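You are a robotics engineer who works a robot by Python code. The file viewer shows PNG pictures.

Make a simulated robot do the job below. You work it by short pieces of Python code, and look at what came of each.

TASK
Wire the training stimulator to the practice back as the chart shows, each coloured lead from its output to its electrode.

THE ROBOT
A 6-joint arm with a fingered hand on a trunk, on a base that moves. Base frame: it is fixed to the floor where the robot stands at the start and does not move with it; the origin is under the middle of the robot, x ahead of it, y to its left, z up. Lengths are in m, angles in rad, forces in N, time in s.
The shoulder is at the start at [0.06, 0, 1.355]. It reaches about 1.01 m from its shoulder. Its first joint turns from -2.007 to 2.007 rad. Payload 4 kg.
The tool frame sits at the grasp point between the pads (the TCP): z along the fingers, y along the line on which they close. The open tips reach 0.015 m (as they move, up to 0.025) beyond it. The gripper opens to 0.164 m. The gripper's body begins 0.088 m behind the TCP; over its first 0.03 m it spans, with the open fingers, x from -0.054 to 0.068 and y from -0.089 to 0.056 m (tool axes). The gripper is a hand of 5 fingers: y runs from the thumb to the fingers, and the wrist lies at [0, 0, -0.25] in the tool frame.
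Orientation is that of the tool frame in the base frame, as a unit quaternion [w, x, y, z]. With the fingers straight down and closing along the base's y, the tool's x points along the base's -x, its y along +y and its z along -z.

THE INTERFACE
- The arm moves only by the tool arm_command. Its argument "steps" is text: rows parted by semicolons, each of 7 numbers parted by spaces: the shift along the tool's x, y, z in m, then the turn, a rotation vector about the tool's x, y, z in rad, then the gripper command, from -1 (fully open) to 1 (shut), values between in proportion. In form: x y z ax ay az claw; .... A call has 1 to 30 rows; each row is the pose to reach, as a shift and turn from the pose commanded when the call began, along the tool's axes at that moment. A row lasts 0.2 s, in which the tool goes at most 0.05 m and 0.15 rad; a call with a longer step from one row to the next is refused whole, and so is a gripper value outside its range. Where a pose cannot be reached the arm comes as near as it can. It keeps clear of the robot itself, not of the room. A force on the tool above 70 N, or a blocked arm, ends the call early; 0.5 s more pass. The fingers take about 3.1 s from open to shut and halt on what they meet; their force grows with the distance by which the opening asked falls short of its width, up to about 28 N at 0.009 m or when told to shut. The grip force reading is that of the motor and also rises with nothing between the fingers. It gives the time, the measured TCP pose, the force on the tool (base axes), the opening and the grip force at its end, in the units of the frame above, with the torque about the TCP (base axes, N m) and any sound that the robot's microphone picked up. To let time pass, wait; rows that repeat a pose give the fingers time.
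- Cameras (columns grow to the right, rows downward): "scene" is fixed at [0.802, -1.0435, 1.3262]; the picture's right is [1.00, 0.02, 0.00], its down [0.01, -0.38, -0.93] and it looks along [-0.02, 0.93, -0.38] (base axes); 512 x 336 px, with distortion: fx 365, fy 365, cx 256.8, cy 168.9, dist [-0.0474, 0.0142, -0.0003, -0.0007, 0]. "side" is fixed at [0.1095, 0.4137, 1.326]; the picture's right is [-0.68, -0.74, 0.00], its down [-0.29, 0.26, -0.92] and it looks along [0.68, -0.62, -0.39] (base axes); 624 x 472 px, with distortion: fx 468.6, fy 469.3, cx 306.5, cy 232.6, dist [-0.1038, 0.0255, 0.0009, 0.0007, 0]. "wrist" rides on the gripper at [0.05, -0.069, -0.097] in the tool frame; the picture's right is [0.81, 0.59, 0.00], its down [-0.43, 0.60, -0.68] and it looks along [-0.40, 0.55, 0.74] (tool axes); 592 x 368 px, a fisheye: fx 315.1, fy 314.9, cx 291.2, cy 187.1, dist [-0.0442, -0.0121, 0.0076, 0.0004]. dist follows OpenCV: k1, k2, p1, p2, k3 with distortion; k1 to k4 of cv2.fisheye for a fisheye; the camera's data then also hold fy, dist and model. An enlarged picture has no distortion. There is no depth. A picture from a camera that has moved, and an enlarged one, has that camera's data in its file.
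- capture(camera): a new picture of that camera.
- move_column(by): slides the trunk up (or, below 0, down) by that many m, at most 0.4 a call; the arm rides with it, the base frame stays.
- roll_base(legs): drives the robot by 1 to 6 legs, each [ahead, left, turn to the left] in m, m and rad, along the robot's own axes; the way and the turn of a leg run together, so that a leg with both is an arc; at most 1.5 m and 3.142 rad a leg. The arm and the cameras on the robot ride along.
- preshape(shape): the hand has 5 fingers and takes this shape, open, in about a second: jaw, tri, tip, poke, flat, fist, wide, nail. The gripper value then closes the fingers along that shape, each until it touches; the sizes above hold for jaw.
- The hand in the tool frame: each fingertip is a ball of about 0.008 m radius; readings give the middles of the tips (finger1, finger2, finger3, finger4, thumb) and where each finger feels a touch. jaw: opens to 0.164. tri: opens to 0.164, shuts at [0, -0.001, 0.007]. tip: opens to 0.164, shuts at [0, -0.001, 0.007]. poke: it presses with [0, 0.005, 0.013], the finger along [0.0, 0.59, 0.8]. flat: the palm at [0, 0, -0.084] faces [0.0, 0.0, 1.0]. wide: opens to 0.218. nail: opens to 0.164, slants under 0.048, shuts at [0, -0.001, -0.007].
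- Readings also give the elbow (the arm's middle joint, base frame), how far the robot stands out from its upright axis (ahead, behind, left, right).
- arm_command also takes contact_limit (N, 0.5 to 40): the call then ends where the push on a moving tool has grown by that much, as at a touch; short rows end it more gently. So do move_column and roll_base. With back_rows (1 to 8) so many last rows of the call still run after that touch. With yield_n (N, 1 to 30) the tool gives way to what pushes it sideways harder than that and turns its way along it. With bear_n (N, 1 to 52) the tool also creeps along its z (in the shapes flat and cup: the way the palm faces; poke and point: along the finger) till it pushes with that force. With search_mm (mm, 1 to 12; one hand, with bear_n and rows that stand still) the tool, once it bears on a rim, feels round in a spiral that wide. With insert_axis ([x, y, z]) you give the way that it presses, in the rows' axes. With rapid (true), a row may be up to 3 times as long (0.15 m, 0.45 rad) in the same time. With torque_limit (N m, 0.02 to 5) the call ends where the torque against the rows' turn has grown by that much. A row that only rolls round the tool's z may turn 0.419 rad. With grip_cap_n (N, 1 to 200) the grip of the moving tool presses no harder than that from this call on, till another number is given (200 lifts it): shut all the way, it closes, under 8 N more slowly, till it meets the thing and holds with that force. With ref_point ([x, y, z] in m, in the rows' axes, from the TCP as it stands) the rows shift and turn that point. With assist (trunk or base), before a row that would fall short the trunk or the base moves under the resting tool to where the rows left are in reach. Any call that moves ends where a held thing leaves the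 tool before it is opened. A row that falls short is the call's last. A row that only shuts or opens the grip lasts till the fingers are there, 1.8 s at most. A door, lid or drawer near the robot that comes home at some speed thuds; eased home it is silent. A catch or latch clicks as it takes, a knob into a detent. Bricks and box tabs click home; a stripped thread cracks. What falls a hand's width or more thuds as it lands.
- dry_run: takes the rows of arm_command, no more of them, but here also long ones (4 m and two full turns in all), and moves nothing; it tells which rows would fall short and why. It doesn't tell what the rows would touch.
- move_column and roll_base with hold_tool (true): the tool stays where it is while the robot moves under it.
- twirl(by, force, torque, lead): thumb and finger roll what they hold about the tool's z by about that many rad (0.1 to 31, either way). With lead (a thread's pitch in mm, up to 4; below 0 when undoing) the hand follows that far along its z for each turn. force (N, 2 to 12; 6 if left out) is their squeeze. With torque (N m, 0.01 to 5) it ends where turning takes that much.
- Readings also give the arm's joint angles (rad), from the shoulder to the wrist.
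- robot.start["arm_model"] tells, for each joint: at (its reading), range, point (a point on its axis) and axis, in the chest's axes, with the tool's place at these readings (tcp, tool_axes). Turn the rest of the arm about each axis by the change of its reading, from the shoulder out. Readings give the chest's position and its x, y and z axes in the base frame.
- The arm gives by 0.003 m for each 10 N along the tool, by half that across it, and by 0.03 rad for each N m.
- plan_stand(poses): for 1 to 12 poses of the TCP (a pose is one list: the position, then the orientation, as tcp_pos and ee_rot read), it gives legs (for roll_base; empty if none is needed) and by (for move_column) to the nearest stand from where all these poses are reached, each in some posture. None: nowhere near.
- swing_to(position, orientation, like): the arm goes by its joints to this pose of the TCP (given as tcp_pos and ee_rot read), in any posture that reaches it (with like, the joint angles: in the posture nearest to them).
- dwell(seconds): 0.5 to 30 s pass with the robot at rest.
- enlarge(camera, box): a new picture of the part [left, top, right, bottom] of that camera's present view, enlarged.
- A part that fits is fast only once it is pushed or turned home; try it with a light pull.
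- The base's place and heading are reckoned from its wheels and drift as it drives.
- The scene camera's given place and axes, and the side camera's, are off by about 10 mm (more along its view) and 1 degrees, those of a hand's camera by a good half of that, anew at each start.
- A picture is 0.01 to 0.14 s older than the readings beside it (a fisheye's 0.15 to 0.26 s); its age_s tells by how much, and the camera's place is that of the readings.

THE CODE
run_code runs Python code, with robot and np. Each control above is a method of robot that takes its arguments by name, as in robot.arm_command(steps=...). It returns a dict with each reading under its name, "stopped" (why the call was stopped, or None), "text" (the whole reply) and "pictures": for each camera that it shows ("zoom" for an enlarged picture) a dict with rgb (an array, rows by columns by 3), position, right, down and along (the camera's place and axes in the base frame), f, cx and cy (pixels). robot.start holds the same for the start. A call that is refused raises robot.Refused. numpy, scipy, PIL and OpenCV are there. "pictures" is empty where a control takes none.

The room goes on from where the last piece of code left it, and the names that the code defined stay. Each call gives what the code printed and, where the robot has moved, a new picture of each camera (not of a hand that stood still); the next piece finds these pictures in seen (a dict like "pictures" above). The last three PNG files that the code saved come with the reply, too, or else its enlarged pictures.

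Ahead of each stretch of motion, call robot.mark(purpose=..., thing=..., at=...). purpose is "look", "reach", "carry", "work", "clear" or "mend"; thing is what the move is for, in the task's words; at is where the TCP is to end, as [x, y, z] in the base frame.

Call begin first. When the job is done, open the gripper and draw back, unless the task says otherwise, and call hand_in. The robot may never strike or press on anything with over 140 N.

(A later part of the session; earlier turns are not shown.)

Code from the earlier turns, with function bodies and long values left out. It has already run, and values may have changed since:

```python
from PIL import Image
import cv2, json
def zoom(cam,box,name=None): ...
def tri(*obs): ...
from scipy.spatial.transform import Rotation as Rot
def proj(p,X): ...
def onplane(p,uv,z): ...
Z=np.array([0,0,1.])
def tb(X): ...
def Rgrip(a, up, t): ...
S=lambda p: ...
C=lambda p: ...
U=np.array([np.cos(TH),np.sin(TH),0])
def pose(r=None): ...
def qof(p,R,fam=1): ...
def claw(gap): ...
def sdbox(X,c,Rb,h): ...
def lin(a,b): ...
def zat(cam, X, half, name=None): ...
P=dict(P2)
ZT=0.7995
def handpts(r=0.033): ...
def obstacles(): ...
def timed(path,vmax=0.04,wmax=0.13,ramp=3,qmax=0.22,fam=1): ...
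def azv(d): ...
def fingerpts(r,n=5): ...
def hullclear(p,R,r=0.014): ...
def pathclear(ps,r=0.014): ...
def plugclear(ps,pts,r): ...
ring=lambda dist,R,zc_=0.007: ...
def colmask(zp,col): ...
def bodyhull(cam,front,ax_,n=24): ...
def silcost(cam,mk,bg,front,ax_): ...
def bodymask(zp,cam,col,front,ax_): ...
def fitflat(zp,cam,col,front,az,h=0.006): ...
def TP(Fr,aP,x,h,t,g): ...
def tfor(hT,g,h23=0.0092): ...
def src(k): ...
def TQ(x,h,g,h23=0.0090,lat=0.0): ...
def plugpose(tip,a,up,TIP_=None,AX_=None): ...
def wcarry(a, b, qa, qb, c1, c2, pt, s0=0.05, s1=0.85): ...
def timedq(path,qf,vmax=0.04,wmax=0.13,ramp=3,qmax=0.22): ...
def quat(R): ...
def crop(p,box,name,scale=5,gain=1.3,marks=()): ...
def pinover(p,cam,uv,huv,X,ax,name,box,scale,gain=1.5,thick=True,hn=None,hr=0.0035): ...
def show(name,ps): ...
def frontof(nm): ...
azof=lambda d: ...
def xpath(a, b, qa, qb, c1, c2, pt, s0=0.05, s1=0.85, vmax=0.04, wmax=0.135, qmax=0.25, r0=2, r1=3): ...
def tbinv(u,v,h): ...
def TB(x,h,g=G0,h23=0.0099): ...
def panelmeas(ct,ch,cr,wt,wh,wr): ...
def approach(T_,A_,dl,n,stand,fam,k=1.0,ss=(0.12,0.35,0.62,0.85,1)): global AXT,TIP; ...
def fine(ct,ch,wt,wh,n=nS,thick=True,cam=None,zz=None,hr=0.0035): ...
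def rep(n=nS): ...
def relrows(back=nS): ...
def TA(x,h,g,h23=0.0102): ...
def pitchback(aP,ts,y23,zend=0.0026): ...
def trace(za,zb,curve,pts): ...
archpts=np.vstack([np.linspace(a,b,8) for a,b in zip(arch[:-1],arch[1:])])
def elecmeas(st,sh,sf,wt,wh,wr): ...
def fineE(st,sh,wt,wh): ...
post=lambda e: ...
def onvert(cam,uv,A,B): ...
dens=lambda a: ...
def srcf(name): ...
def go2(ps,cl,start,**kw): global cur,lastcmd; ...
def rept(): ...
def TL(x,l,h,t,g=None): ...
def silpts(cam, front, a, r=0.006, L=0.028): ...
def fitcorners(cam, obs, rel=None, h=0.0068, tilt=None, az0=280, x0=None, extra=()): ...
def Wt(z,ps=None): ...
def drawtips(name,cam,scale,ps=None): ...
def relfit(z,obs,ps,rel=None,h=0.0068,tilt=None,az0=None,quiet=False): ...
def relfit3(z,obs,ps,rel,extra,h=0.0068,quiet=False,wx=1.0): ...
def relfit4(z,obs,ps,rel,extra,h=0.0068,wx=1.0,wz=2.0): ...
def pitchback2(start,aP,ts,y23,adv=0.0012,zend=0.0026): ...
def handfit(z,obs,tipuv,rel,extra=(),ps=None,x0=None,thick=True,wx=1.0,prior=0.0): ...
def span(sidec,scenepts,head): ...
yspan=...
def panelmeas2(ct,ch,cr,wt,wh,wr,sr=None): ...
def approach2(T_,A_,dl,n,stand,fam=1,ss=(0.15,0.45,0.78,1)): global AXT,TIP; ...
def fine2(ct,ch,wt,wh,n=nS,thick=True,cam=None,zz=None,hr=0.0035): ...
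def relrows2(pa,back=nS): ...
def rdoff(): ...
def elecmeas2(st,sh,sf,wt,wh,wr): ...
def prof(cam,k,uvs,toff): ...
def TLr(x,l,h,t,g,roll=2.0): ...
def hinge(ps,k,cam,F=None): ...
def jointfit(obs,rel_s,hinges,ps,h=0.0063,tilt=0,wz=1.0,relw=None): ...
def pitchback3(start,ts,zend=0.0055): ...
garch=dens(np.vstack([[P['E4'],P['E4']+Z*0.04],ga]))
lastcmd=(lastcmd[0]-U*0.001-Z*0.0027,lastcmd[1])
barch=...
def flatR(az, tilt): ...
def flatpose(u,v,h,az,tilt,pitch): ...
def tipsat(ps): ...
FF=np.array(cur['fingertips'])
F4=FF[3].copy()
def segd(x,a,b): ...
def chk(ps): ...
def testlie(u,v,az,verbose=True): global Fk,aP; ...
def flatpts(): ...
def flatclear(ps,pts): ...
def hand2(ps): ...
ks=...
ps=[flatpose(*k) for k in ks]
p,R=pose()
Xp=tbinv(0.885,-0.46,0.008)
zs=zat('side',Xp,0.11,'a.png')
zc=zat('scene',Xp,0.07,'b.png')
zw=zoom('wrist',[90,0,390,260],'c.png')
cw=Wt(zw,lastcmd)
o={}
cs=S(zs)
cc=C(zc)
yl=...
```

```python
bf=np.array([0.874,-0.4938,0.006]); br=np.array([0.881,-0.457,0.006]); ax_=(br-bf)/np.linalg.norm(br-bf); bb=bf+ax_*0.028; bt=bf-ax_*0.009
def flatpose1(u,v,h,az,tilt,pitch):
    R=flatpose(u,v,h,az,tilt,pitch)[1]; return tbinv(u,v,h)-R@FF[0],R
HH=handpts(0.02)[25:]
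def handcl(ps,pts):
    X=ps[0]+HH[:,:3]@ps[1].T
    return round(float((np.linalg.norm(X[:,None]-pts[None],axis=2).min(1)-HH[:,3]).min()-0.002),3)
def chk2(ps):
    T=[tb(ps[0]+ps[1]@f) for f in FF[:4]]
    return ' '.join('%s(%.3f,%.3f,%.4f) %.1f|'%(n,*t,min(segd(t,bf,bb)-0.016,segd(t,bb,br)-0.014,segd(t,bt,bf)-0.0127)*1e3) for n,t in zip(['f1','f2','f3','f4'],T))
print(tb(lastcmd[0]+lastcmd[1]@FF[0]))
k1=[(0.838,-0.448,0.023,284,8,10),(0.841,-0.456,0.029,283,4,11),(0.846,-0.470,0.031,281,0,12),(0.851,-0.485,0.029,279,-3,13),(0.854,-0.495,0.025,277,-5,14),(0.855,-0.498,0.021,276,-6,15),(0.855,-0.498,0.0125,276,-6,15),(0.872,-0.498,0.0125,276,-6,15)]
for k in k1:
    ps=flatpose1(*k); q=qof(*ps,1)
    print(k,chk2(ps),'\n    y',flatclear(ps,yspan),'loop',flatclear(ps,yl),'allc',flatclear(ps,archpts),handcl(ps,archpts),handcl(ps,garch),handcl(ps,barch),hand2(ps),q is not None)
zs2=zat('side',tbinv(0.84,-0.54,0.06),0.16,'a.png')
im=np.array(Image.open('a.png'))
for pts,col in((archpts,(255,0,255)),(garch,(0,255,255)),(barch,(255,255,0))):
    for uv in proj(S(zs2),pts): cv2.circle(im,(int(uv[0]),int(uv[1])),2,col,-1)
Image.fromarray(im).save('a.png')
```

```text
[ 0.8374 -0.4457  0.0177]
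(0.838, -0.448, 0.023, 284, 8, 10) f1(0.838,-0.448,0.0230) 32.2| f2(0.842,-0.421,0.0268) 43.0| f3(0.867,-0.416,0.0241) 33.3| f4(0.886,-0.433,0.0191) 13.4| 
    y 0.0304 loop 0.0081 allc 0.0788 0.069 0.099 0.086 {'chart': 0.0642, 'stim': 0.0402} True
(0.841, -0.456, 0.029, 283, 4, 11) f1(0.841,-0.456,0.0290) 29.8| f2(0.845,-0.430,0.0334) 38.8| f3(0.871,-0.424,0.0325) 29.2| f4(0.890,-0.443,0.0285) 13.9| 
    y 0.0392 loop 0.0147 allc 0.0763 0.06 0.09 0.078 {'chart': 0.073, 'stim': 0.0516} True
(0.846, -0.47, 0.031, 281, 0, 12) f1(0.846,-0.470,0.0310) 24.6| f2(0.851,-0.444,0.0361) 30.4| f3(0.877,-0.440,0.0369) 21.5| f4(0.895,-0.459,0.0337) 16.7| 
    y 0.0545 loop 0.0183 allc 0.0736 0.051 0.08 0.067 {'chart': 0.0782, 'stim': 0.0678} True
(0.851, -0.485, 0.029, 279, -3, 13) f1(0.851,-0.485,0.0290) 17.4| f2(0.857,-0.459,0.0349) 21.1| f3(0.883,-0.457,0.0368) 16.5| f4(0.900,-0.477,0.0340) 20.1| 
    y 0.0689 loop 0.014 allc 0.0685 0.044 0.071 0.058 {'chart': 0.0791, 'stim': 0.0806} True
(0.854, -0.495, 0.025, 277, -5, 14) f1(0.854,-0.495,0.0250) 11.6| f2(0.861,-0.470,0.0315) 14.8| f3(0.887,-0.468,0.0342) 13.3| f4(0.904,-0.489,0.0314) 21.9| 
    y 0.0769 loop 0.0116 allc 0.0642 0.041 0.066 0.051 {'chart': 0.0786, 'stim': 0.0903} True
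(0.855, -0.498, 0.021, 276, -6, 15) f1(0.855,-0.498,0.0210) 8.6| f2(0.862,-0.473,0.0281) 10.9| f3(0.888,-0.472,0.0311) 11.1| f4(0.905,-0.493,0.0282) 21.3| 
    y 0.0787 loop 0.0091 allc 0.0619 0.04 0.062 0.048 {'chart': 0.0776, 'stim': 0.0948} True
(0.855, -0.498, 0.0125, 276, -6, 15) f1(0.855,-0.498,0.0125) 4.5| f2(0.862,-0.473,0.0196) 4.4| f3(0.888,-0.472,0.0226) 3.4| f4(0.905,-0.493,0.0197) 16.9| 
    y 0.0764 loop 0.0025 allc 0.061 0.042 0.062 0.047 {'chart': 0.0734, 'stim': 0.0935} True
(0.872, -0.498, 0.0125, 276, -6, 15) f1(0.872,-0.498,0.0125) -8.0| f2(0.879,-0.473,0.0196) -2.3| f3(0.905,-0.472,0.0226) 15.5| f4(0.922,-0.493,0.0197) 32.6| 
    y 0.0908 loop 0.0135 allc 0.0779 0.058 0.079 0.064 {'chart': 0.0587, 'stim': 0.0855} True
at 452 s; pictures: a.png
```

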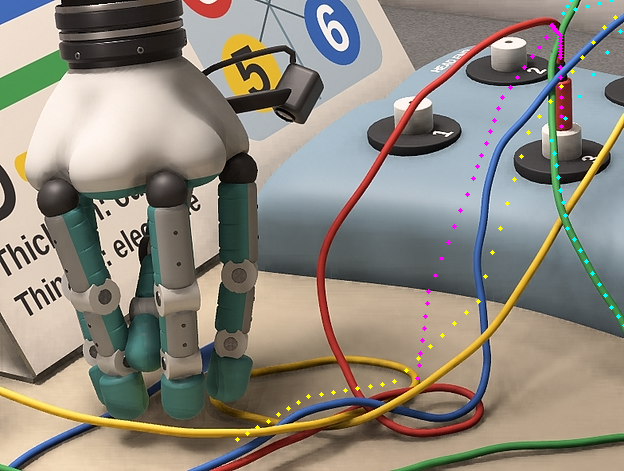

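```python
print(srcf('trace')); print(srcf('dens')); print(srcf('tri'))
zc2=zat('scene',tbinv(0.83,-0.55,0.06),0.13,'b.png')
```

```text
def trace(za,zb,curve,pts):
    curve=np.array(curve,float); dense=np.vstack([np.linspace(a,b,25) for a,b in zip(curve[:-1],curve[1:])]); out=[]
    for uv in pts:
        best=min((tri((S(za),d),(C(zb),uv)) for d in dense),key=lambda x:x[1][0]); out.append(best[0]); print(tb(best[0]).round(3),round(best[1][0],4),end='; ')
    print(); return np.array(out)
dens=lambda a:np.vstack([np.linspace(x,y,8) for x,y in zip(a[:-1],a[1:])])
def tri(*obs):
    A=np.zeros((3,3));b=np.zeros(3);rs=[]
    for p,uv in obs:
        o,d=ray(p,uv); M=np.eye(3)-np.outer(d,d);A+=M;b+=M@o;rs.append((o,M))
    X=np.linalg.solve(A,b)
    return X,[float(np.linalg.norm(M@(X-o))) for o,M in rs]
at 452 s; pictures: b.png
```

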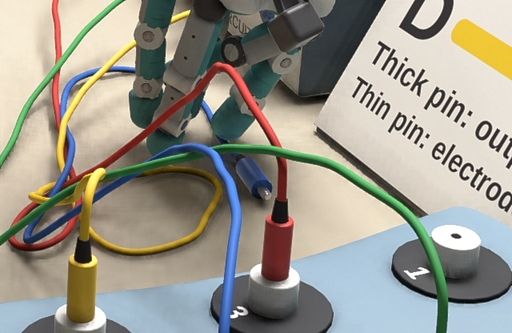

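```python
curve=[(563,50),(560,30),(545,20),(520,22),(490,35),(460,56),(430,88),(405,120),(380,163),(350,205),(331,240),(324,280),(330,330),(343,370),(360,402),(385,425)]
rarch=trace(zs2,zc2,curve,[(282,200),(280,160),(268,128),(245,92),(222,66),(200,84),(170,110),(140,136),(110,162),(85,180)])
rarch=dens(rarch)
for k in k1:
    ps=flatpose1(*k); print(k,flatclear(ps,rarch),handcl(ps,rarch))
for (u,az) in ((0.888,270),(0.888,278)):
    Fk=tbinv(u,-0.497,0.0063); aP=azv(az); print(u,az,plugclear([TL(10.5,0,23,5.5),TL(12,0,11,3)],rarch,0.023))
```

```text
[ 0.844 -0.557  0.04 ] 0.0001; [ 0.831 -0.571  0.074] 0.0; [ 0.816 -0.581  0.1  ] 0.0; [ 0.765 -0.638  0.155] 0.0; [ 0.766 -0.616  0.158] 0.0; [ 0.798 -0.545  0.11 ] 0.0; [ 0.807 -0.501  0.072] 0.0001; [ 0.799 -0.484  0.05 ] 0.0001; [ 0.787 -0.474  0.03 ] 0.0; [ 0.775 -0.467  0.018] 0.0; 
(0.838, -0.448, 0.023, 284, 8, 10) 0.0306 0.024
(0.841, -0.456, 0.029, 283, 4, 11) 0.0258 0.021
(0.846, -0.47, 0.031, 281, 0, 12) 0.0182 0.014
(0.851, -0.485, 0.029, 279, -3, 13) 0.0154 0.003
(0.854, -0.495, 0.025, 277, -5, 14) 0.0138 -0.004
(0.855, -0.498, 0.021, 276, -6, 15) 0.0111 -0.008
(0.855, -0.498, 0.0125, 276, -6, 15) 0.0085 -0.01
(0.872, -0.498, 0.0125, 276, -6, 15) 0.0249 0.004
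0.888 270 [0.012, 0.011]
0.888 278 [0.012, 0.013]
at 452 s; pictures: none, as the robot has not moved
```

```python
cv=np.array([(563,75)]+curve,float); dense=np.vstack([np.linspace(a,b,25,endpoint=False) for a,b in zip(cv[:-1],cv[1:])])
print('E3',tb(P['E3']).round(3))
sa,cb=S(zs2),C(zc2)
for uv in [(282,200),(280,160),(268,128),(245,92),(222,66),(200,84),(170,110),(140,136),(110,162),(85,180)]:
    r=[tri((sa,d),(cb,uv)) for d in dense]; e=np.array([x[1][0] for x in r])
    idx=[i for i in range(len(e)) if e[i]<0.004 and e[i]<=e[max(0,i-1)] and e[i]<=e[min(len(e)-1,i+1)]]
    print(uv,[(dense[i].round().tolist(),tb(r[i][0]).round(3).tolist(),round(e[i],4)) for i in idx])
zw2=zoom('wrist',[380,0,592,200],'c.png')
```

```text
E3 [ 0.764 -0.676  0.084]
(282, 200) [([563.0, 59.0], [0.763, -0.677, 0.122], np.float64(0.0001)), ([328.0, 256.0], [0.844, -0.557, 0.04], np.float64(0.0001))]
(280, 160) [([560.0, 30.0], [0.763, -0.674, 0.14], np.float64(0.0)), ([360.0, 192.0], [0.831, -0.571, 0.074], np.float64(0.0001))]
(268, 128) [([547.0, 21.0], [0.764, -0.66, 0.149], np.float64(0.0001)), ([391.0, 144.0], [0.816, -0.581, 0.099], np.float64(0.0001))]
(245, 92) [([525.0, 22.0], [0.765, -0.638, 0.155], np.float64(0.0)), ([417.0, 105.0], [0.8, -0.582, 0.123], np.float64(0.0))]
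(222, 66) [([506.0, 28.0], [0.765, -0.616, 0.158], np.float64(0.0)), ([438.0, 79.0], [0.787, -0.582, 0.139], np.float64(0.0))]
(200, 84) [([550.0, 24.0], [0.747, -0.63, 0.159], np.float64(0.0)), ([385.0, 154.0], [0.798, -0.544, 0.11], np.float64(0.0))]
(170, 110) [([563.0, 57.0], [0.736, -0.623, 0.145], np.float64(0.0)), ([329.0, 253.0], [0.807, -0.501, 0.072], np.float64(0.0001))]
(140, 136) [([328.0, 310.0], [0.799, -0.484, 0.049], np.float64(0.0001))]
(110, 162) [([339.0, 359.0], [0.787, -0.474, 0.03], np.float64(0.0001))]
(85, 180) [([355.0, 392.0], [0.775, -0.467, 0.018], np.float64(0.0001))]
at 452 s; pictures: c.png
```

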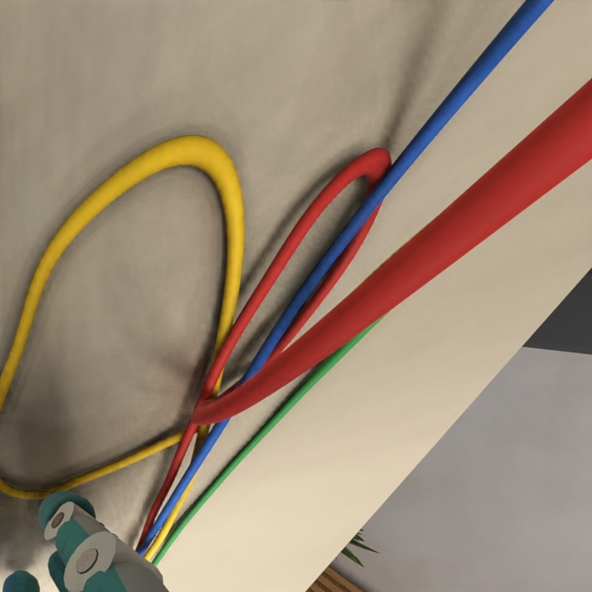

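```python
rarch=dens(np.array([tbinv(*x) for x in [(0.763,-0.677,0.122),(0.763,-0.674,0.14),(0.764,-0.66,0.149),(0.765,-0.638,0.155),(0.768,-0.612,0.156),(0.785,-0.582,0.139),(0.798,-0.544,0.11),(0.805,-0.52,0.092),(0.807,-0.501,0.072),(0.799,-0.484,0.049),(0.787,-0.474,0.03),(0.775,-0.467,0.018)]]))
for k in k1:
    ps=flatpose1(*k); print(k,flatclear(ps,rarch),handcl(ps,rarch))
for az in (276,290,300,310):
  for tilt in (-6,-2,2):
    k=(0.855,-0.498,0.0125,az,tilt,15); ps=flatpose1(*k); print(k,chk2(ps),flatclear(ps,rarch),handcl(ps,rarch),flatclear(ps,yl),qof(*ps,1) is not None)
for (u,az) in ((0.888,270),(0.888,278)):
    Fk=tbinv(u,-0.497,0.0063); aP=azv(az); print(u,az,plugclear([TL(10.5,0,23,5.5),TL(12,0,11,3)],rarch,0.023))
```

```text
(0.838, -0.448, 0.023, 284, 8, 10) 0.0302 0.024
(0.841, -0.456, 0.029, 283, 4, 11) 0.0255 0.019
(0.846, -0.47, 0.031, 281, 0, 12) 0.0178 0.014
(0.851, -0.485, 0.029, 279, -3, 13) 0.0141 0.013
(0.854, -0.495, 0.025, 277, -5, 14) 0.0109 0.015
(0.855, -0.498, 0.021, 276, -6, 15) 0.0086 0.017
(0.855, -0.498, 0.0125, 276, -6, 15) 0.006 0.014
(0.872, -0.498, 0.0125, 276, -6, 15) 0.0224 0.027
(0.855, -0.498, 0.0125, 276, -6, 15) f1(0.855,-0.498,0.0125) 4.5| f2(0.862,-0.473,0.0196) 4.4| f3(0.888,-0.472,0.0226) 3.4| f4(0.905,-0.493,0.0197) 16.9| 0.006 0.014 0.0025 True
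(0.855, -0.498, 0.0125, 276, -2, 15) f1(0.855,-0.498,0.0125) 4.5| f2(0.862,-0.473,0.0191) 4.1| f3(0.889,-0.471,0.0203) 1.6| f4(0.905,-0.492,0.0163) 15.8| 0.0129 0.02 0.0025 True
(0.855, -0.498, 0.0125, 276, 2, 15) f1(0.855,-0.498,0.0125) 4.5| f2(0.862,-0.473,0.0186) 3.8| f3(0.889,-0.471,0.0181) -0.3| f4(0.905,-0.491,0.0130) 14.7| 0.0193 0.027 0.0025 True
(0.855, -0.498, 0.0125, 290, -6, 15) f1(0.855,-0.498,0.0125) 4.5| f2(0.856,-0.472,0.0192) 9.5| f3(0.881,-0.465,0.0237) 1.8| f4(0.902,-0.481,0.0224) 13.7| 0.0084 0.012 0.0025 True
(0.855, -0.498, 0.0125, 290, -2, 15) f1(0.855,-0.498,0.0125) 4.5| f2(0.856,-0.472,0.0191) 9.5| f3(0.881,-0.464,0.0220) 0.2| f4(0.902,-0.481,0.0193) 12.2| 0.0152 0.019 0.0025 True
(0.855, -0.498, 0.0125, 290, 2, 15) f1(0.855,-0.498,0.0125) 4.5| f2(0.856,-0.472,0.0191) 9.5| f3(0.881,-0.464,0.0202) -1.5| f4(0.902,-0.480,0.0161) 10.7| 0.0217 0.027 0.0025 True
(0.855, -0.498, 0.0125, 300, -6, 15) f1(0.855,-0.498,0.0125) 4.5| f2(0.851,-0.472,0.0187) 13.3| f3(0.874,-0.461,0.0241) 3.5| f4(0.898,-0.474,0.0241) 10.5| 0.011 0.012 0.0025 True
(0.855, -0.498, 0.0125, 300, -2, 15) f1(0.855,-0.498,0.0125) 4.5| f2(0.851,-0.472,0.0189) 13.4| f3(0.874,-0.460,0.0228) 2.4| f4(0.898,-0.473,0.0212) 8.7| 0.0177 0.02 0.0025 True
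(0.855, -0.498, 0.0125, 300, 2, 15) f1(0.855,-0.498,0.0125) 4.5| f2(0.851,-0.472,0.0192) 13.6| f3(0.874,-0.460,0.0215) 1.4| f4(0.898,-0.472,0.0183) 7.0| 0.0242 0.027 0.0025 True
(0.855, -0.498, 0.0125, 310, -6, 15) f1(0.855,-0.498,0.0125) 4.5| f2(0.847,-0.473,0.0179) 17.0| f3(0.867,-0.458,0.0241) 7.3| f4(0.892,-0.467,0.0254) 7.4| 0.0103 0.011 0.0025 True
(0.855, -0.498, 0.0125, 310, -2, 15) f1(0.855,-0.498,0.0125) 4.5| f2(0.847,-0.473,0.0185) 17.2| f3(0.867,-0.458,0.0232) 6.7| f4(0.893,-0.466,0.0228) 5.5| 0.014 0.017 0.0025 True
(0.855, -0.498, 0.0125, 310, 2, 15) f1(0.855,-0.498,0.0125) 4.5| f2(0.847,-0.473,0.0191) 17.4| f3(0.867,-0.457,0.0224) 6.2| f4(0.893,-0.465,0.0203) 3.6| 0.018 0.023 0.0025 True
0.888 270 [0.011, 0.01]
0.888 278 [0.012, 0.015]
at 452 s; pictures: none, as the robot has not moved
```

```python
k1=[(0.8376,-0.4465,0.0215,285,9,10),(0.839,-0.450,0.027,284,7,11),(0.842,-0.459,0.031,283,4,12),(0.846,-0.471,0.032,281.5,1.5,13.5),(0.850,-0.483,0.030,280,-1,15),(0.853,-0.492,0.027,279,-2.3,16.3),(0.8545,-0.496,0.0235,278,-3,17)]
ps=[flatpose1(*k) for k in k1]
for p_ in ps: print(chk2(p_),flatclear(p_,rarch),handcl(p_,rarch))
robot.mark(purpose='mend',thing='blue lead, thick plug: nudge its front round',at=ps[-1][0].tolist())
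go2(ps,[-1]*len(ps),lastcmd)
Xp=tbinv(0.875,-0.485,0.008)
zs=zat('side',Xp,0.08,'a.png'); zc=zat('scene',Xp,0.06,'b.png'); zw=zoom('wrist',[170,60,410,300],'c.png')
```

```text
f1(0.838,-0.446,0.0215) 32.6| f2(0.841,-0.420,0.0253) 44.0| f3(0.866,-0.413,0.0222) 34.8| f4(0.885,-0.431,0.0170) 14.6| 0.0311 0.026
f1(0.839,-0.450,0.0270) 32.2| f2(0.843,-0.424,0.0313) 42.8| f3(0.868,-0.418,0.0291) 33.4| f4(0.887,-0.436,0.0242) 14.8| 0.0295 0.024
f1(0.842,-0.459,0.0310) 29.4| f2(0.846,-0.433,0.0359) 37.9| f3(0.872,-0.428,0.0350) 28.4| f4(0.891,-0.446,0.0307) 14.8| 0.0239 0.02
f1(0.846,-0.471,0.0320) 25.1| f2(0.851,-0.445,0.0377) 31.3| f3(0.877,-0.441,0.0379) 22.1| f4(0.895,-0.460,0.0338) 16.7| 0.0183 0.018
f1(0.850,-0.483,0.0300) 19.1| f2(0.856,-0.457,0.0366) 23.7| f3(0.882,-0.454,0.0378) 18.0| f4(0.899,-0.473,0.0339) 19.0| 0.0155 0.018
f1(0.853,-0.492,0.0270) 13.8| f2(0.859,-0.467,0.0343) 18.5| f3(0.885,-0.464,0.0360) 14.7| f4(0.902,-0.484,0.0319) 20.8| 0.0138 0.022
f1(0.855,-0.496,0.0235) 10.3| f2(0.861,-0.471,0.0311) 14.4| f3(0.887,-0.469,0.0331) 12.3| f4(0.904,-0.489,0.0289) 20.6| 0.0134 0.024
stop None F [-0.4  0.5 -0.5] gap 0.1578 grip 0.0 []
at 453 s; pictures: scene, wrist, side, a.png, b.png, c.png
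```

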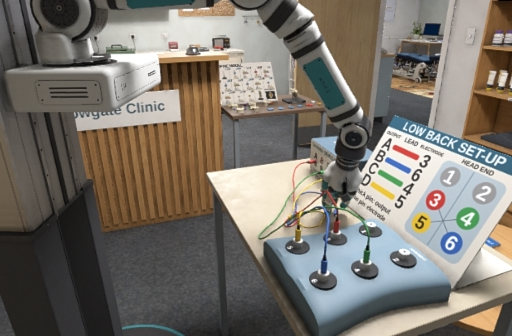

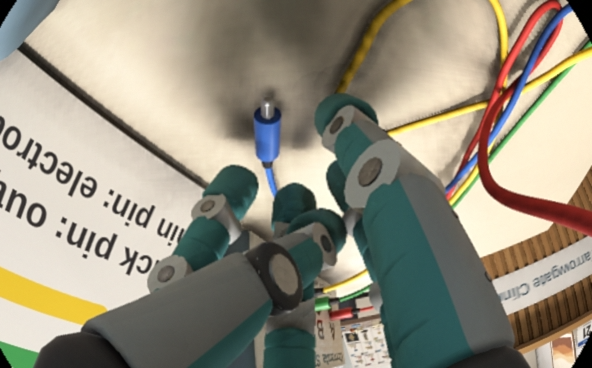

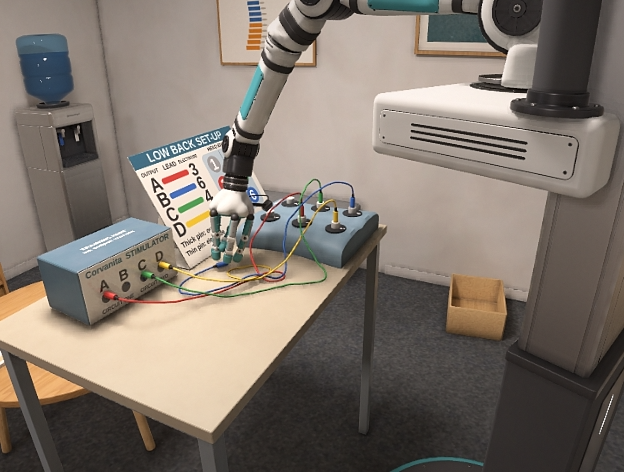

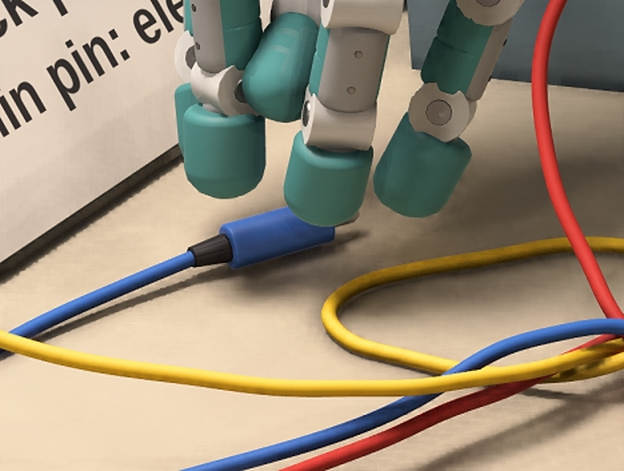

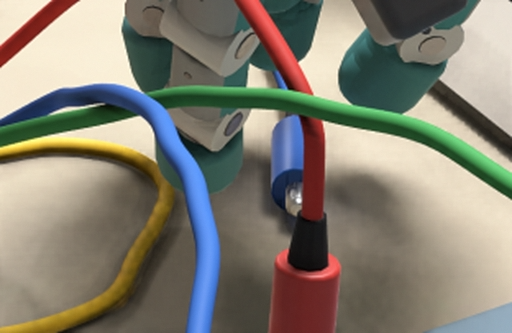

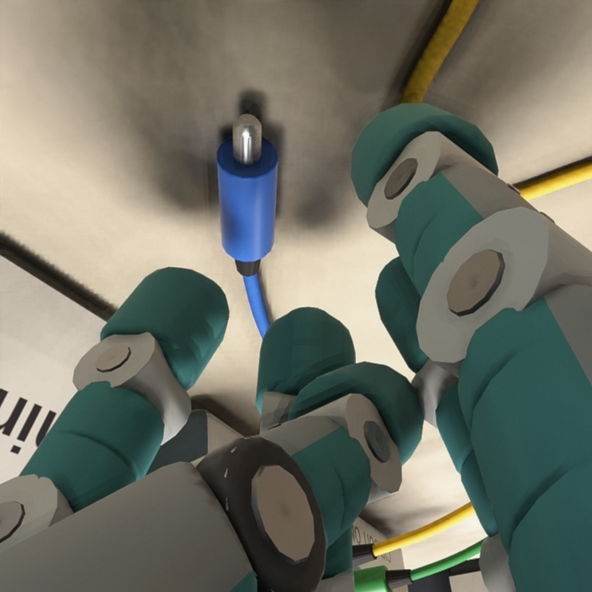

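```python
cw=Wt(zw,lastcmd); o={}
for n,uv,h in [('tip',(247,122),0.006),('front',(247,155),0.006),('rear',(247,247),0.006),('relief',(248,270),0.006),('cord',(263,325),0.003)]:
    o[n]=onplane(cw,uv,ZT+h); print(n,tb(o[n]).round(4))
print('az',azof(o['front']-o['rear']),azof(o['tip']-o['relief']))
cs=S(zs); cc=C(zc)
print('scene tip',tb(onplane(cc,(296,203),ZT+0.006)).round(4),'front',tb(onplane(cc,(292,191),ZT+0.006)).round(4))
print('side relief',tb(onplane(cs,(192,257),ZT+0.006)).round(4),'rear',tb(onplane(cs,(229,246),ZT+0.006)).round(4),'front',tb(onplane(cs,(328,221),ZT+0.006)).round(4))
for uv in [(140,279),(80,306),(20,335)]: print(tb(onplane(cs,uv,ZT+0.003)).round(4))
print('yellow',[tb(onplane(cs,uv,ZT+0.002)).round(3).tolist() for uv in [(500,252),(420,268),(360,284),(333,305),(335,330),(380,352)]])
rdoff()
```

```text
tip [ 0.8772 -0.5059  0.006 ]
front [ 0.8816 -0.4987  0.006 ]
rear [ 0.8971 -0.4736  0.006 ]
relief [ 0.9017 -0.4657  0.006 ]
cord [ 0.9143 -0.4367  0.003 ]
az 238.30148581309203 238.59874768776035
scene tip [ 0.8768 -0.5001  0.006 ] front [ 0.8789 -0.4948  0.006 ]
side relief [ 0.8993 -0.4654  0.006 ] rear [ 0.8942 -0.4745  0.006 ] front [ 0.8788 -0.4972  0.006 ]
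[ 0.908  -0.4543  0.003 ]
[ 0.913  -0.4358  0.003 ]
[ 0.9172 -0.4169  0.003 ]
yellow [[0.832, -0.507, 0.002], [0.846, -0.491, 0.002], [0.855, -0.477, 0.002], [0.855, -0.464, 0.002], [0.847, -0.453, 0.002], [0.83, -0.448, 0.002]]
reading-cmd [ 0.0011 -0.001   0.0001] cam-cmd [ 0.0011 -0.0009 -0.0002]
at 453 s; pictures: none, as the robot has not moved
```

```python
print(srcf('_ob') if '_ob' in globals() else '')
ob=obstacles(); print('stim',tb(ob['stim'][0]).round(3),ob['stim'][1].round(2),ob['stim'][2])
yl=dens(np.array([tbinv(u,v,0.002) for u,v in [(0.833,-0.507),(0.847,-0.491),(0.856,-0.477),(0.857,-0.465),(0.849,-0.454),(0.831,-0.448)]]))
def parts(ps,r=0.022):
    H=np.vstack([fingerpts(r),handpts(r)[25:]]); X=ps[0]+H[:,:3]@ps[1].T; d=sdbox(X,*ob['stim'])-H[:,3]; i=d.argmin(); return round(d[i],4),H[i,:3].round(3).tolist(),tb(X[i]).round(3).tolist()
for u,v in ((0.880,-0.497),(0.888,-0.499),(0.895,-0.503),(0.888,-0.51)):
    az0=238+(u-0.88)*280
    Fk=tbinv(u,v,0.0063); aP=azv(az0); ps=[TL(10.5,0,23,5.5),TL(12.1,0,11,3.2)]
    print(u,v,round(az0),'red',[round(x+0.004,3) for x in plugclear(ps,rarch,0.023)],'loop',[round(x+0.004,3) for x in plugclear(ps,yl,0.023)],pathclear(ps,0.023),[qof(*p_,1) is not None for p_ in ps])
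    pin=Fk+aP*0.009
    for az in (258,264,270):
        aP=azv(az); Fk=pin-aP*0.009; b=TL(12.1,0,11,3.2,0.026); ps=[b]+pitchback3(b,(14,28,41,48.5))
        print('    ',az,parts(ps[-1]),'loop',[round(x+0.004,3) for x in plugclear(ps,yl,0.021)],[qof(*p_,1) is not None for p_ in ps])
```

```text
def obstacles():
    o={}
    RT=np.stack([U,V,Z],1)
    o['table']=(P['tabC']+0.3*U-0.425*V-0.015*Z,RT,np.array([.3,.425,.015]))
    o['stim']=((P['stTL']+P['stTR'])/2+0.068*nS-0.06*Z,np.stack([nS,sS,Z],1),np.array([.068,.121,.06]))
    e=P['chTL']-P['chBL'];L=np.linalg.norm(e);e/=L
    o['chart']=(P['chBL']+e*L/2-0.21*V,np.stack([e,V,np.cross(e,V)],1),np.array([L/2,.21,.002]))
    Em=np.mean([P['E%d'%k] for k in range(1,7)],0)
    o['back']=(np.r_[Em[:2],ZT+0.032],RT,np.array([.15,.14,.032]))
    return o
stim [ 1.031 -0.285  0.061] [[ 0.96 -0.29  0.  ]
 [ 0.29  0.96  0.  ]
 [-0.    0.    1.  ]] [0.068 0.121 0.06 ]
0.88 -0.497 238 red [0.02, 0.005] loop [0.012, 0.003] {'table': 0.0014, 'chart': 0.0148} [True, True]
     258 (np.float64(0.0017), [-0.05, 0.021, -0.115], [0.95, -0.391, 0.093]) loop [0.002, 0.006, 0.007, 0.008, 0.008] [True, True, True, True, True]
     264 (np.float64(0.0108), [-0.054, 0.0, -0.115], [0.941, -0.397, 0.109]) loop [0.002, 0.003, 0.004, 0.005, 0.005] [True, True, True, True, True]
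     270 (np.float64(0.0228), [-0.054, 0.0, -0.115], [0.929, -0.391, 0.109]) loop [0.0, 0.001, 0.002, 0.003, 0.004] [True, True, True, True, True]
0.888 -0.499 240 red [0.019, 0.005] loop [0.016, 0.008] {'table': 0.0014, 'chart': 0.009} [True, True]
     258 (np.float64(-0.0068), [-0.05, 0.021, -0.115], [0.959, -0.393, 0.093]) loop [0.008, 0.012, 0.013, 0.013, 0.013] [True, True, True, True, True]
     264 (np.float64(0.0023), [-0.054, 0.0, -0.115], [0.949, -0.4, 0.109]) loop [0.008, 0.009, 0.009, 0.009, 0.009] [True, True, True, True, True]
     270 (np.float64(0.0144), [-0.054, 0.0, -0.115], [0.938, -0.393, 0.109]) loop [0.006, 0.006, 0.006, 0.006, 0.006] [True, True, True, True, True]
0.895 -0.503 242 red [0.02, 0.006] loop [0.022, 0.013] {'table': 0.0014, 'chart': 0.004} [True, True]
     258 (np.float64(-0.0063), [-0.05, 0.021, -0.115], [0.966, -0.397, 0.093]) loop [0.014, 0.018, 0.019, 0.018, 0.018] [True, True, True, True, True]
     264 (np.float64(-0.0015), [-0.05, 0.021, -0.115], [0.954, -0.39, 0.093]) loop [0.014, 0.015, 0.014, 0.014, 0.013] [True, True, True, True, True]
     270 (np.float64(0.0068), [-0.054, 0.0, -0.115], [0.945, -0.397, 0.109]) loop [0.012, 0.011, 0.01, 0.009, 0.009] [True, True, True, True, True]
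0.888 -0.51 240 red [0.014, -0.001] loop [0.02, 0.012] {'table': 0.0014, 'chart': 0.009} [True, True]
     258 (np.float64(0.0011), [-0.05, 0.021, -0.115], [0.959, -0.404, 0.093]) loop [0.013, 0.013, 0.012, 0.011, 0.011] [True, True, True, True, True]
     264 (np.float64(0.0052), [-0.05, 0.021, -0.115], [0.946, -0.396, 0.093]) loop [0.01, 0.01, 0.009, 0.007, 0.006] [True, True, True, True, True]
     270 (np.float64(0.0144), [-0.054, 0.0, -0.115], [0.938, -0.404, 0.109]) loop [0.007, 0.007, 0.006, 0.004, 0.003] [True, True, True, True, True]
at 453 s; pictures: none, as the robot has not moved
```

```python
print(srcf('carry')); print(srcf('claw')); print(srcf('relfit')); print(srcf('jointfit')); print(srcf('about'))
Fk=tbinv(0.881,-0.4975,0.0063); aP=azv(238.3); Gt=0.0295
hov=TL(10.5,0,23,5.5)
top=(tbinv(0.882,-0.482,0.105),Rgrip(azv(246),Z,np.radians(3)))
a_=lastcmd
def upath(s):
    p=a_[0]+(top[0]-a_[0])*s; w=s*s*(3-2*s)*0.6+0.4*s*s
    return p,a_[1]@Rot.from_rotvec(Rot.from_matrix(a_[1].T@top[1]).as_rotvec()*w).as_matrix()
up_=timed(upath,vmax=0.025,ramp=2)
for p_ in up_: print(tb(p_[0]).round(3),flatclear(p_,rarch),handcl(p_,rarch),hand2(p_),qof(*p_,1) is not None)
for r in (0.03,0.06,0.09): print(r,hullclear(*top,r),plugclear([top],np.vstack([rarch,yspan,garch,barch]),r))
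```

```text
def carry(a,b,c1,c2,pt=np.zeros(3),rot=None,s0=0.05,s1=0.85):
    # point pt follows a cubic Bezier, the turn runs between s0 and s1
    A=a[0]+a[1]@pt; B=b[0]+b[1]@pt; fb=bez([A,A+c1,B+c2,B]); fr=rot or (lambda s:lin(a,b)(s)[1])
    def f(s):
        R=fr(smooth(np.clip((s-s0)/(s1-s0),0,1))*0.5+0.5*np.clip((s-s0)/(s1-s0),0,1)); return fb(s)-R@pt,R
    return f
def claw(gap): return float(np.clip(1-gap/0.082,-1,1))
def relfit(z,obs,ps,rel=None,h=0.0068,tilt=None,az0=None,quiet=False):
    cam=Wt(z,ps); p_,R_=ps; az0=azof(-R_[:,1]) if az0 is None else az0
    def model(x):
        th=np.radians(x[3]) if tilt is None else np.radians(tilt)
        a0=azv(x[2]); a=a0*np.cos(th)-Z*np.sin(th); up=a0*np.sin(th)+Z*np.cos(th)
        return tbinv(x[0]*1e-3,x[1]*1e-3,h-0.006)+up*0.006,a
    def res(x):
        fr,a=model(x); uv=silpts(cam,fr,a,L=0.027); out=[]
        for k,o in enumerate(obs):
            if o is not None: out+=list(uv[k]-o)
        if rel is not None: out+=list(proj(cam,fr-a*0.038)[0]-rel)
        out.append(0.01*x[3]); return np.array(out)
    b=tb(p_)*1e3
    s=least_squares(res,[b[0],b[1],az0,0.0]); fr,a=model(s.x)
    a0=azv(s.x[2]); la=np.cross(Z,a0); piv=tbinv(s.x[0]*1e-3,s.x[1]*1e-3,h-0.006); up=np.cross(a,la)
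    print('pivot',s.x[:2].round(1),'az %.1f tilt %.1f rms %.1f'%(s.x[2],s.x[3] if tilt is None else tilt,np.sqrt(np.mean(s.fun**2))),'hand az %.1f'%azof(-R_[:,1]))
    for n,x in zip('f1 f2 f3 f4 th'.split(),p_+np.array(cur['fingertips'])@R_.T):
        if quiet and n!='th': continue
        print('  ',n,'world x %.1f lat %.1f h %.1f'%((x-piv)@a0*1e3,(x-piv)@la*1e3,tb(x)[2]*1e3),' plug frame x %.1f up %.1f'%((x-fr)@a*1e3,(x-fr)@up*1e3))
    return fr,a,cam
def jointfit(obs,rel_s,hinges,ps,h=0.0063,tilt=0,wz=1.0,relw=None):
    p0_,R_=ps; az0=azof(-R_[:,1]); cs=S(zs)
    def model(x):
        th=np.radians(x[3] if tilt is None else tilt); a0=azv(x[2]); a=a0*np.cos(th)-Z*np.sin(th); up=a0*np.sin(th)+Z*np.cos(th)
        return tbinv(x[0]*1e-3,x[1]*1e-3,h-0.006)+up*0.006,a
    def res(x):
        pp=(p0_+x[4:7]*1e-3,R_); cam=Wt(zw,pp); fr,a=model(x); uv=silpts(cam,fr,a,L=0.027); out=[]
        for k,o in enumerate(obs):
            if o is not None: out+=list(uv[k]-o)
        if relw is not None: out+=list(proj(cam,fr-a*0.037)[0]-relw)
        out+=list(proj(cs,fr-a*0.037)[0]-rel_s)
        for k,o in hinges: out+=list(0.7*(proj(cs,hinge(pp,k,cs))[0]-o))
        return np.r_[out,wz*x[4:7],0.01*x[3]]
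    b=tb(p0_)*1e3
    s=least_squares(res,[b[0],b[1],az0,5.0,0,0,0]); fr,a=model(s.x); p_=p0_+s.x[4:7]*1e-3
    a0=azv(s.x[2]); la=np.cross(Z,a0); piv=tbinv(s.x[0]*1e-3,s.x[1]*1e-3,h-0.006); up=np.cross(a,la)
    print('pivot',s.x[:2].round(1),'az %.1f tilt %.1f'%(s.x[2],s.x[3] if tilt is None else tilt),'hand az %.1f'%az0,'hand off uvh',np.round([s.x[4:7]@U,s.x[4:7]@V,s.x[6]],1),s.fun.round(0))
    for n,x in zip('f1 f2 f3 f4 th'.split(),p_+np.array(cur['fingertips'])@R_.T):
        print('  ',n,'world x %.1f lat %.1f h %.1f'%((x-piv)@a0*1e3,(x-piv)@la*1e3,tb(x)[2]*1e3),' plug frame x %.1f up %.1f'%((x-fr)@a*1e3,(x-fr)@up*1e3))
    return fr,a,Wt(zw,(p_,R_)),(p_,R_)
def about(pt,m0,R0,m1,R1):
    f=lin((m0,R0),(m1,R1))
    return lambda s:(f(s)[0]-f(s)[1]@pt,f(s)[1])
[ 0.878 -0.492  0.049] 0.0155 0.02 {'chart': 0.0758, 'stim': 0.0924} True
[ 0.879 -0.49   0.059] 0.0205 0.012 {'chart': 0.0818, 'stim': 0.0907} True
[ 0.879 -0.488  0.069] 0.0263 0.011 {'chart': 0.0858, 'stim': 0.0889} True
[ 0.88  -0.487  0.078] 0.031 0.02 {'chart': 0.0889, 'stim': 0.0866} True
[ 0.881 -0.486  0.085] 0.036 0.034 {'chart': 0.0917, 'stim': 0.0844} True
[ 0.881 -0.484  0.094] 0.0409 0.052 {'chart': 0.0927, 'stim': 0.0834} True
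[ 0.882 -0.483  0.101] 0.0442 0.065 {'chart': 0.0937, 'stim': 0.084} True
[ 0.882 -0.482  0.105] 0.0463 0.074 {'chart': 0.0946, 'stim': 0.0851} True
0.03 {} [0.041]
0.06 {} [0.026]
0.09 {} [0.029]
at 453 s; pictures: none, as the robot has not moved
```

```python
robot.mark(purpose='reach',thing='blue lead, thick plug',at=hov[0].tolist())
go2(up_,[-1]*len(up_),lastcmd)
cur=robot.preshape(shape='jaw'); print(cur['stopped'],cur['finger_gap'],cur['ft_force'],cur['fingertips'])
Xp=tbinv(0.888,-0.485,0.008)
zs=zat('side',Xp,0.05,'a.png'); zc=zat('scene',Xp,0.05,'b.png'); zw=zat('wrist',Xp,0.05,'c.png')
```

```text
stop None F [-0.3  0.2 -0.1] gap 0.1578 grip 0.0 []
None 0.1637 [-0.4, 0.0, 0.0] [[0.0823, -0.0274, 0.008], [0.0511, 0.0715, 0.0076], [-0.0483, 0.0666, 0.0109], [-0.083, -0.0276, 0.0074], [0.0001, -0.0863, 0.0075]]
at 456 s; pictures: scene, wrist, side, a.png, b.png, c.png
```

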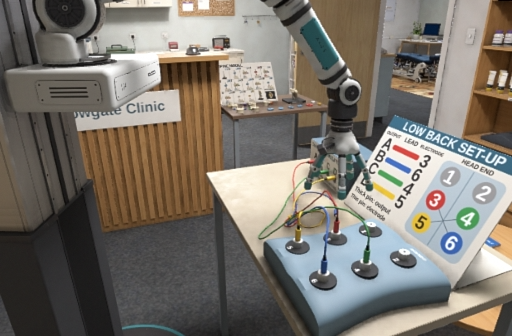

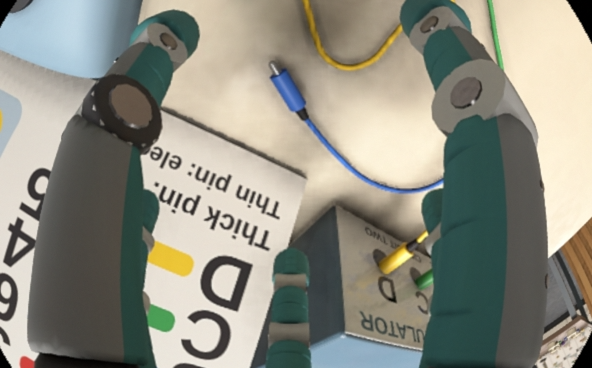

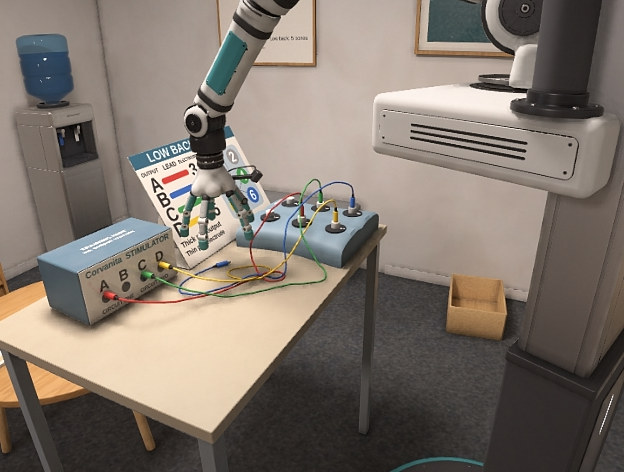

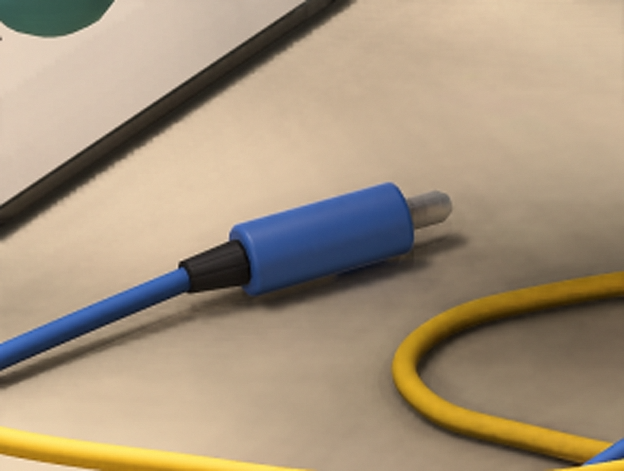

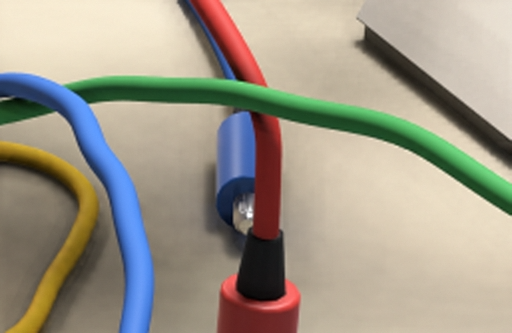

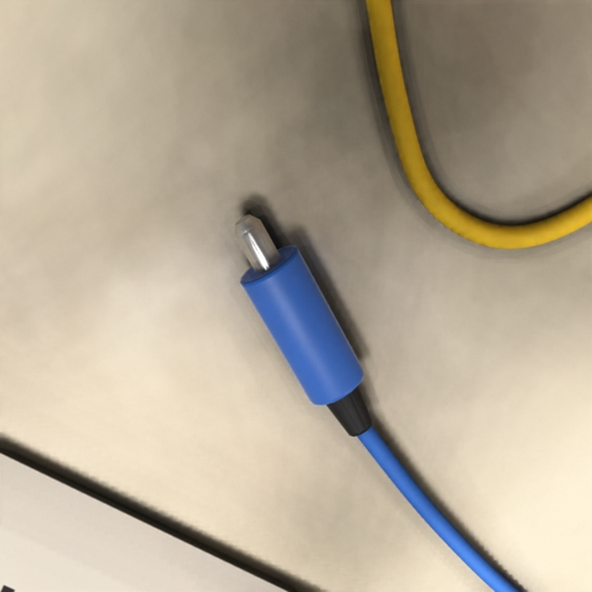

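```python
cw=Wt(zw,lastcmd); cs=S(zs); o={}
for n,uv,h in [('tip',(246,217),0.0063),('front',(269,265),0.0063),('rear',(337,389),0.0063),('relief',(361,431),0.0063)]:
    o[n]=onplane(cw,uv,ZT+h); print(n,tb(o[n]).round(4))
print('az',azof(o['front']-o['rear']),azof(o['tip']-o['relief']))
so={n:onplane(cs,uv,ZT+0.0063) for n,uv in [('tip',(452,205)),('front',(402,217)),('rear',(241,262)),('relief',(184,278))]}
print({n:tb(x).round(4).tolist() for n,x in so.items()},azof(so['tip']-so['relief']))
print('yellow',[tb(onplane(cw,uv,ZT+0.002)).round(3).tolist() for uv in [(378,5),(393,100),(415,175),(450,218),(500,238),(560,225)]])
fr,a,_=relfit(zw,[(298,247),(240,283),(363,375),(312,402)],lastcmd,tilt=0,h=0.0063,quiet=True)
Fk=tbinv(0.8805,-0.4972,0.0063); aP=azv(238)
hov=TL(10.5,0,23,5.5); a_=lastcmd
n=17; gaps=np.r_[np.linspace(0.164,Gt,14)[1:],[Gt]*4]
prof=np.array([0.005,0.02,0.05,0.09,0.14,0.2,0.27,0.35,0.44,0.53,0.62,0.71,0.8,0.88,0.94,0.98,1.0])
f=lin(a_,hov); dn=[f(s) for s in prof]
for p_,g in zip(dn,gaps):
    r=min(0.09,0.008+g/2+0.012); print(tb(p_[0]).round(3),round(g,3),hullclear(*p_,r),plugclear([p_],rarch,r),plugclear([p_],yspan,r))
```

```text
tip [ 0.8735 -0.504   0.0063]
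front [ 0.8788 -0.4964  0.0063]
rear [ 0.8934 -0.4731  0.0063]
relief [ 0.8987 -0.4642  0.0063]
az 237.99900744599324 237.56760941519798
{'tip': [0.874, -0.5047, 0.0063], 'front': [0.8791, -0.4976, 0.0063], 'rear': [0.894, -0.4731, 0.0063], 'relief': [0.8991, -0.4646, 0.0063]} 238.01211375802671
yellow [[0.835, -0.5, 0.002], [0.845, -0.491, 0.002], [0.853, -0.481, 0.002], [0.856, -0.472, 0.002], [0.854, -0.462, 0.002], [0.847, -0.454, 0.002]]
pivot [ 878.9 -496.2] az 238.1 tilt 0.0 rms 1.3 hand az 246.0
   th world x 72.0 lat 6.9 h 102.0  plug frame x 72.0 up 95.7
[ 0.882 -0.482  0.105] 0.154 {} [0.028] [0.05]
[ 0.882 -0.482  0.103] 0.143 {} [0.028] [0.049]
[ 0.882 -0.482  0.101] 0.133 {} [0.025] [0.049]
[ 0.882 -0.482  0.098] 0.123 {} [0.022] [0.05]
[ 0.883 -0.483  0.094] 0.112 {} [0.019] [0.051]
[ 0.883 -0.483  0.09 ] 0.102 {} [0.016] [0.051]
[ 0.883 -0.483  0.084] 0.092 {} [0.015] [0.051]
[ 0.884 -0.484  0.078] 0.081 {} [0.015] [0.05]
[ 0.884 -0.484  0.071] 0.071 {} [0.016] [0.05]
[ 0.885 -0.484  0.064] 0.061 {} [0.016] [0.052]
[ 0.885 -0.485  0.057] 0.05 {} [0.017] [0.054]
[ 0.886 -0.485  0.05 ] 0.04 {} [0.019] [0.055]
[ 0.886 -0.485  0.043] 0.03 {} [0.021] [0.054]
[ 0.887 -0.486  0.037] 0.03 {} [0.02] [0.052]
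[ 0.887 -0.486  0.032] 0.03 {'chart': 0.0136} [0.019] [0.05]
[ 0.887 -0.486  0.029] 0.03 {'table': 0.0124, 'chart': 0.0118} [0.017] [0.05]
[ 0.887 -0.486  0.028] 0.03 {'table': 0.0109, 'chart': 0.0109} [0.016] [0.049]
at 456 s; pictures: none, as the robot has not moved
```

```python
Fk=tbinv(0.8792,-0.4968,0.0063); aP=azv(238)
hov=TL(10.5,0,23,5.5); f=lin(lastcmd,hov); dn=[f(s) for s in prof]
robot.mark(purpose='reach',thing='blue lead, thick plug',at=hov[0].tolist())
go2(dn,[claw(g) for g in gaps],lastcmd,grip_cap_n=1)
rept()
zs=zat('side',Fk-aP*0.014+Z*0.012,0.05,'a.png'); zc=zat('scene',Fk+Z*0.01,0.05,'b.png'); zw=zoom('wrist',[230,80,410,260],'c.png')
```

```text
stop None F [0.2 0.2 0. ] gap 0.0291 grip 0.0 []
F along -0.2 lat 0.2 z 0.0
f1 x -6.1 lat -22.4 h 22.8 | f2 x -31.2 lat -15.0 h 20.4 | f3 x -30.9 lat 12.0 h 20.5 | f4 x -5.6 lat 21.8 h 23.1 | th x 9.4 lat -0.1 h 24.3 |
at 461 s; pictures: scene, wrist, side, a.png, b.png, c.png
```

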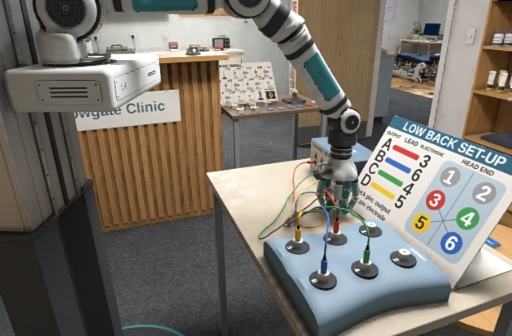

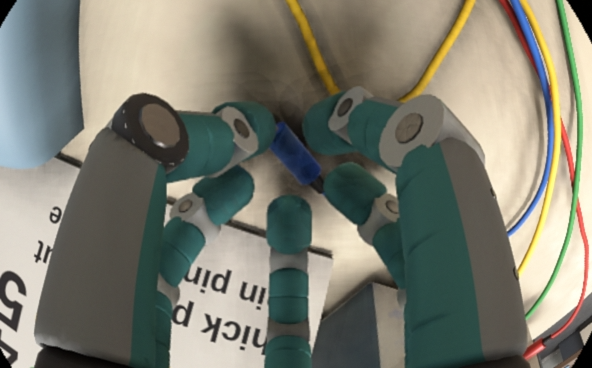

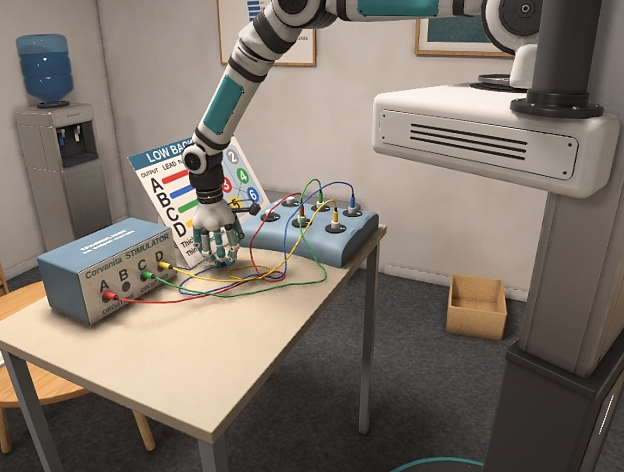

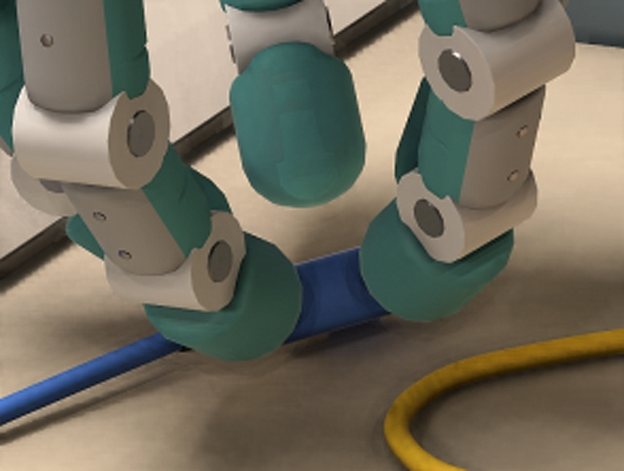

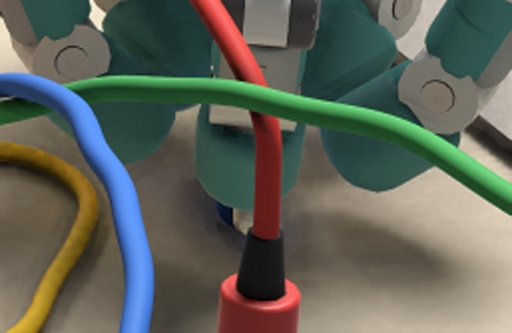

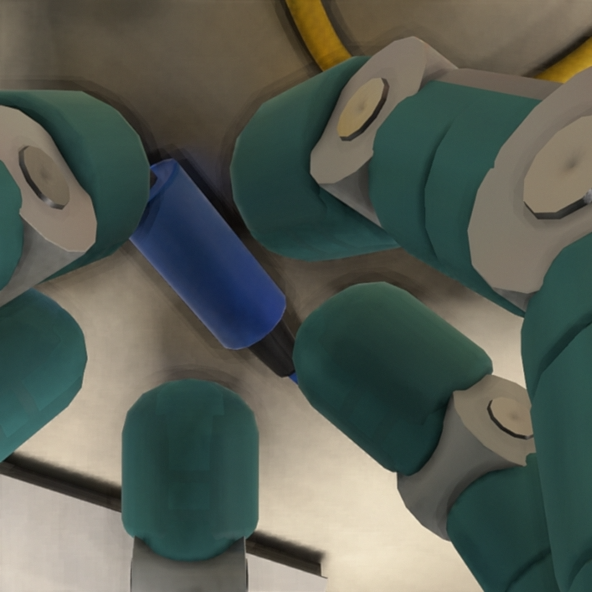

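```python
fr,a,cam=relfit(zw,[(174,159),None,(285,298),(225,347)],lastcmd,tilt=0,h=0.0063)
rdoff()
print(srcf('hinge')); print(srcf('src'))
cs=S(zs)
for k in range(5): print(k,proj(cs,hinge(lastcmd,k,cs))[0].round(0))
print('relief side pred',proj(cs,Fk-aP*0.037)[0].round(0))
```

```text
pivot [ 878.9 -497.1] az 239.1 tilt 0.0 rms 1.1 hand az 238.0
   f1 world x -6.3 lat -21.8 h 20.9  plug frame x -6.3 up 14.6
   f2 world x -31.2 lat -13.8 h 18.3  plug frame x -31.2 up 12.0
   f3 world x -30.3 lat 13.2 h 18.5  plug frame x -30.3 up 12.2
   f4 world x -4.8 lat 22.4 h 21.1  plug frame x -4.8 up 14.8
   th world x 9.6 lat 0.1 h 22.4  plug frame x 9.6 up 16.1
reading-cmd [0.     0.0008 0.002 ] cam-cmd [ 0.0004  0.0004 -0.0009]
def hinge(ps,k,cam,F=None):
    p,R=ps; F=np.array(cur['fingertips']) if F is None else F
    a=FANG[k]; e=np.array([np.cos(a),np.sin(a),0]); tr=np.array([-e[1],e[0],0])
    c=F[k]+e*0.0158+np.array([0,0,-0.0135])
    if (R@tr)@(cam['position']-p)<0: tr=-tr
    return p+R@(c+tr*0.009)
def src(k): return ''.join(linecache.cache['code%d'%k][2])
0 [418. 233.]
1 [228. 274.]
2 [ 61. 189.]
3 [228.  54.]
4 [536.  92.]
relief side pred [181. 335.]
at 461 s; pictures: none, as the robot has not moved
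```

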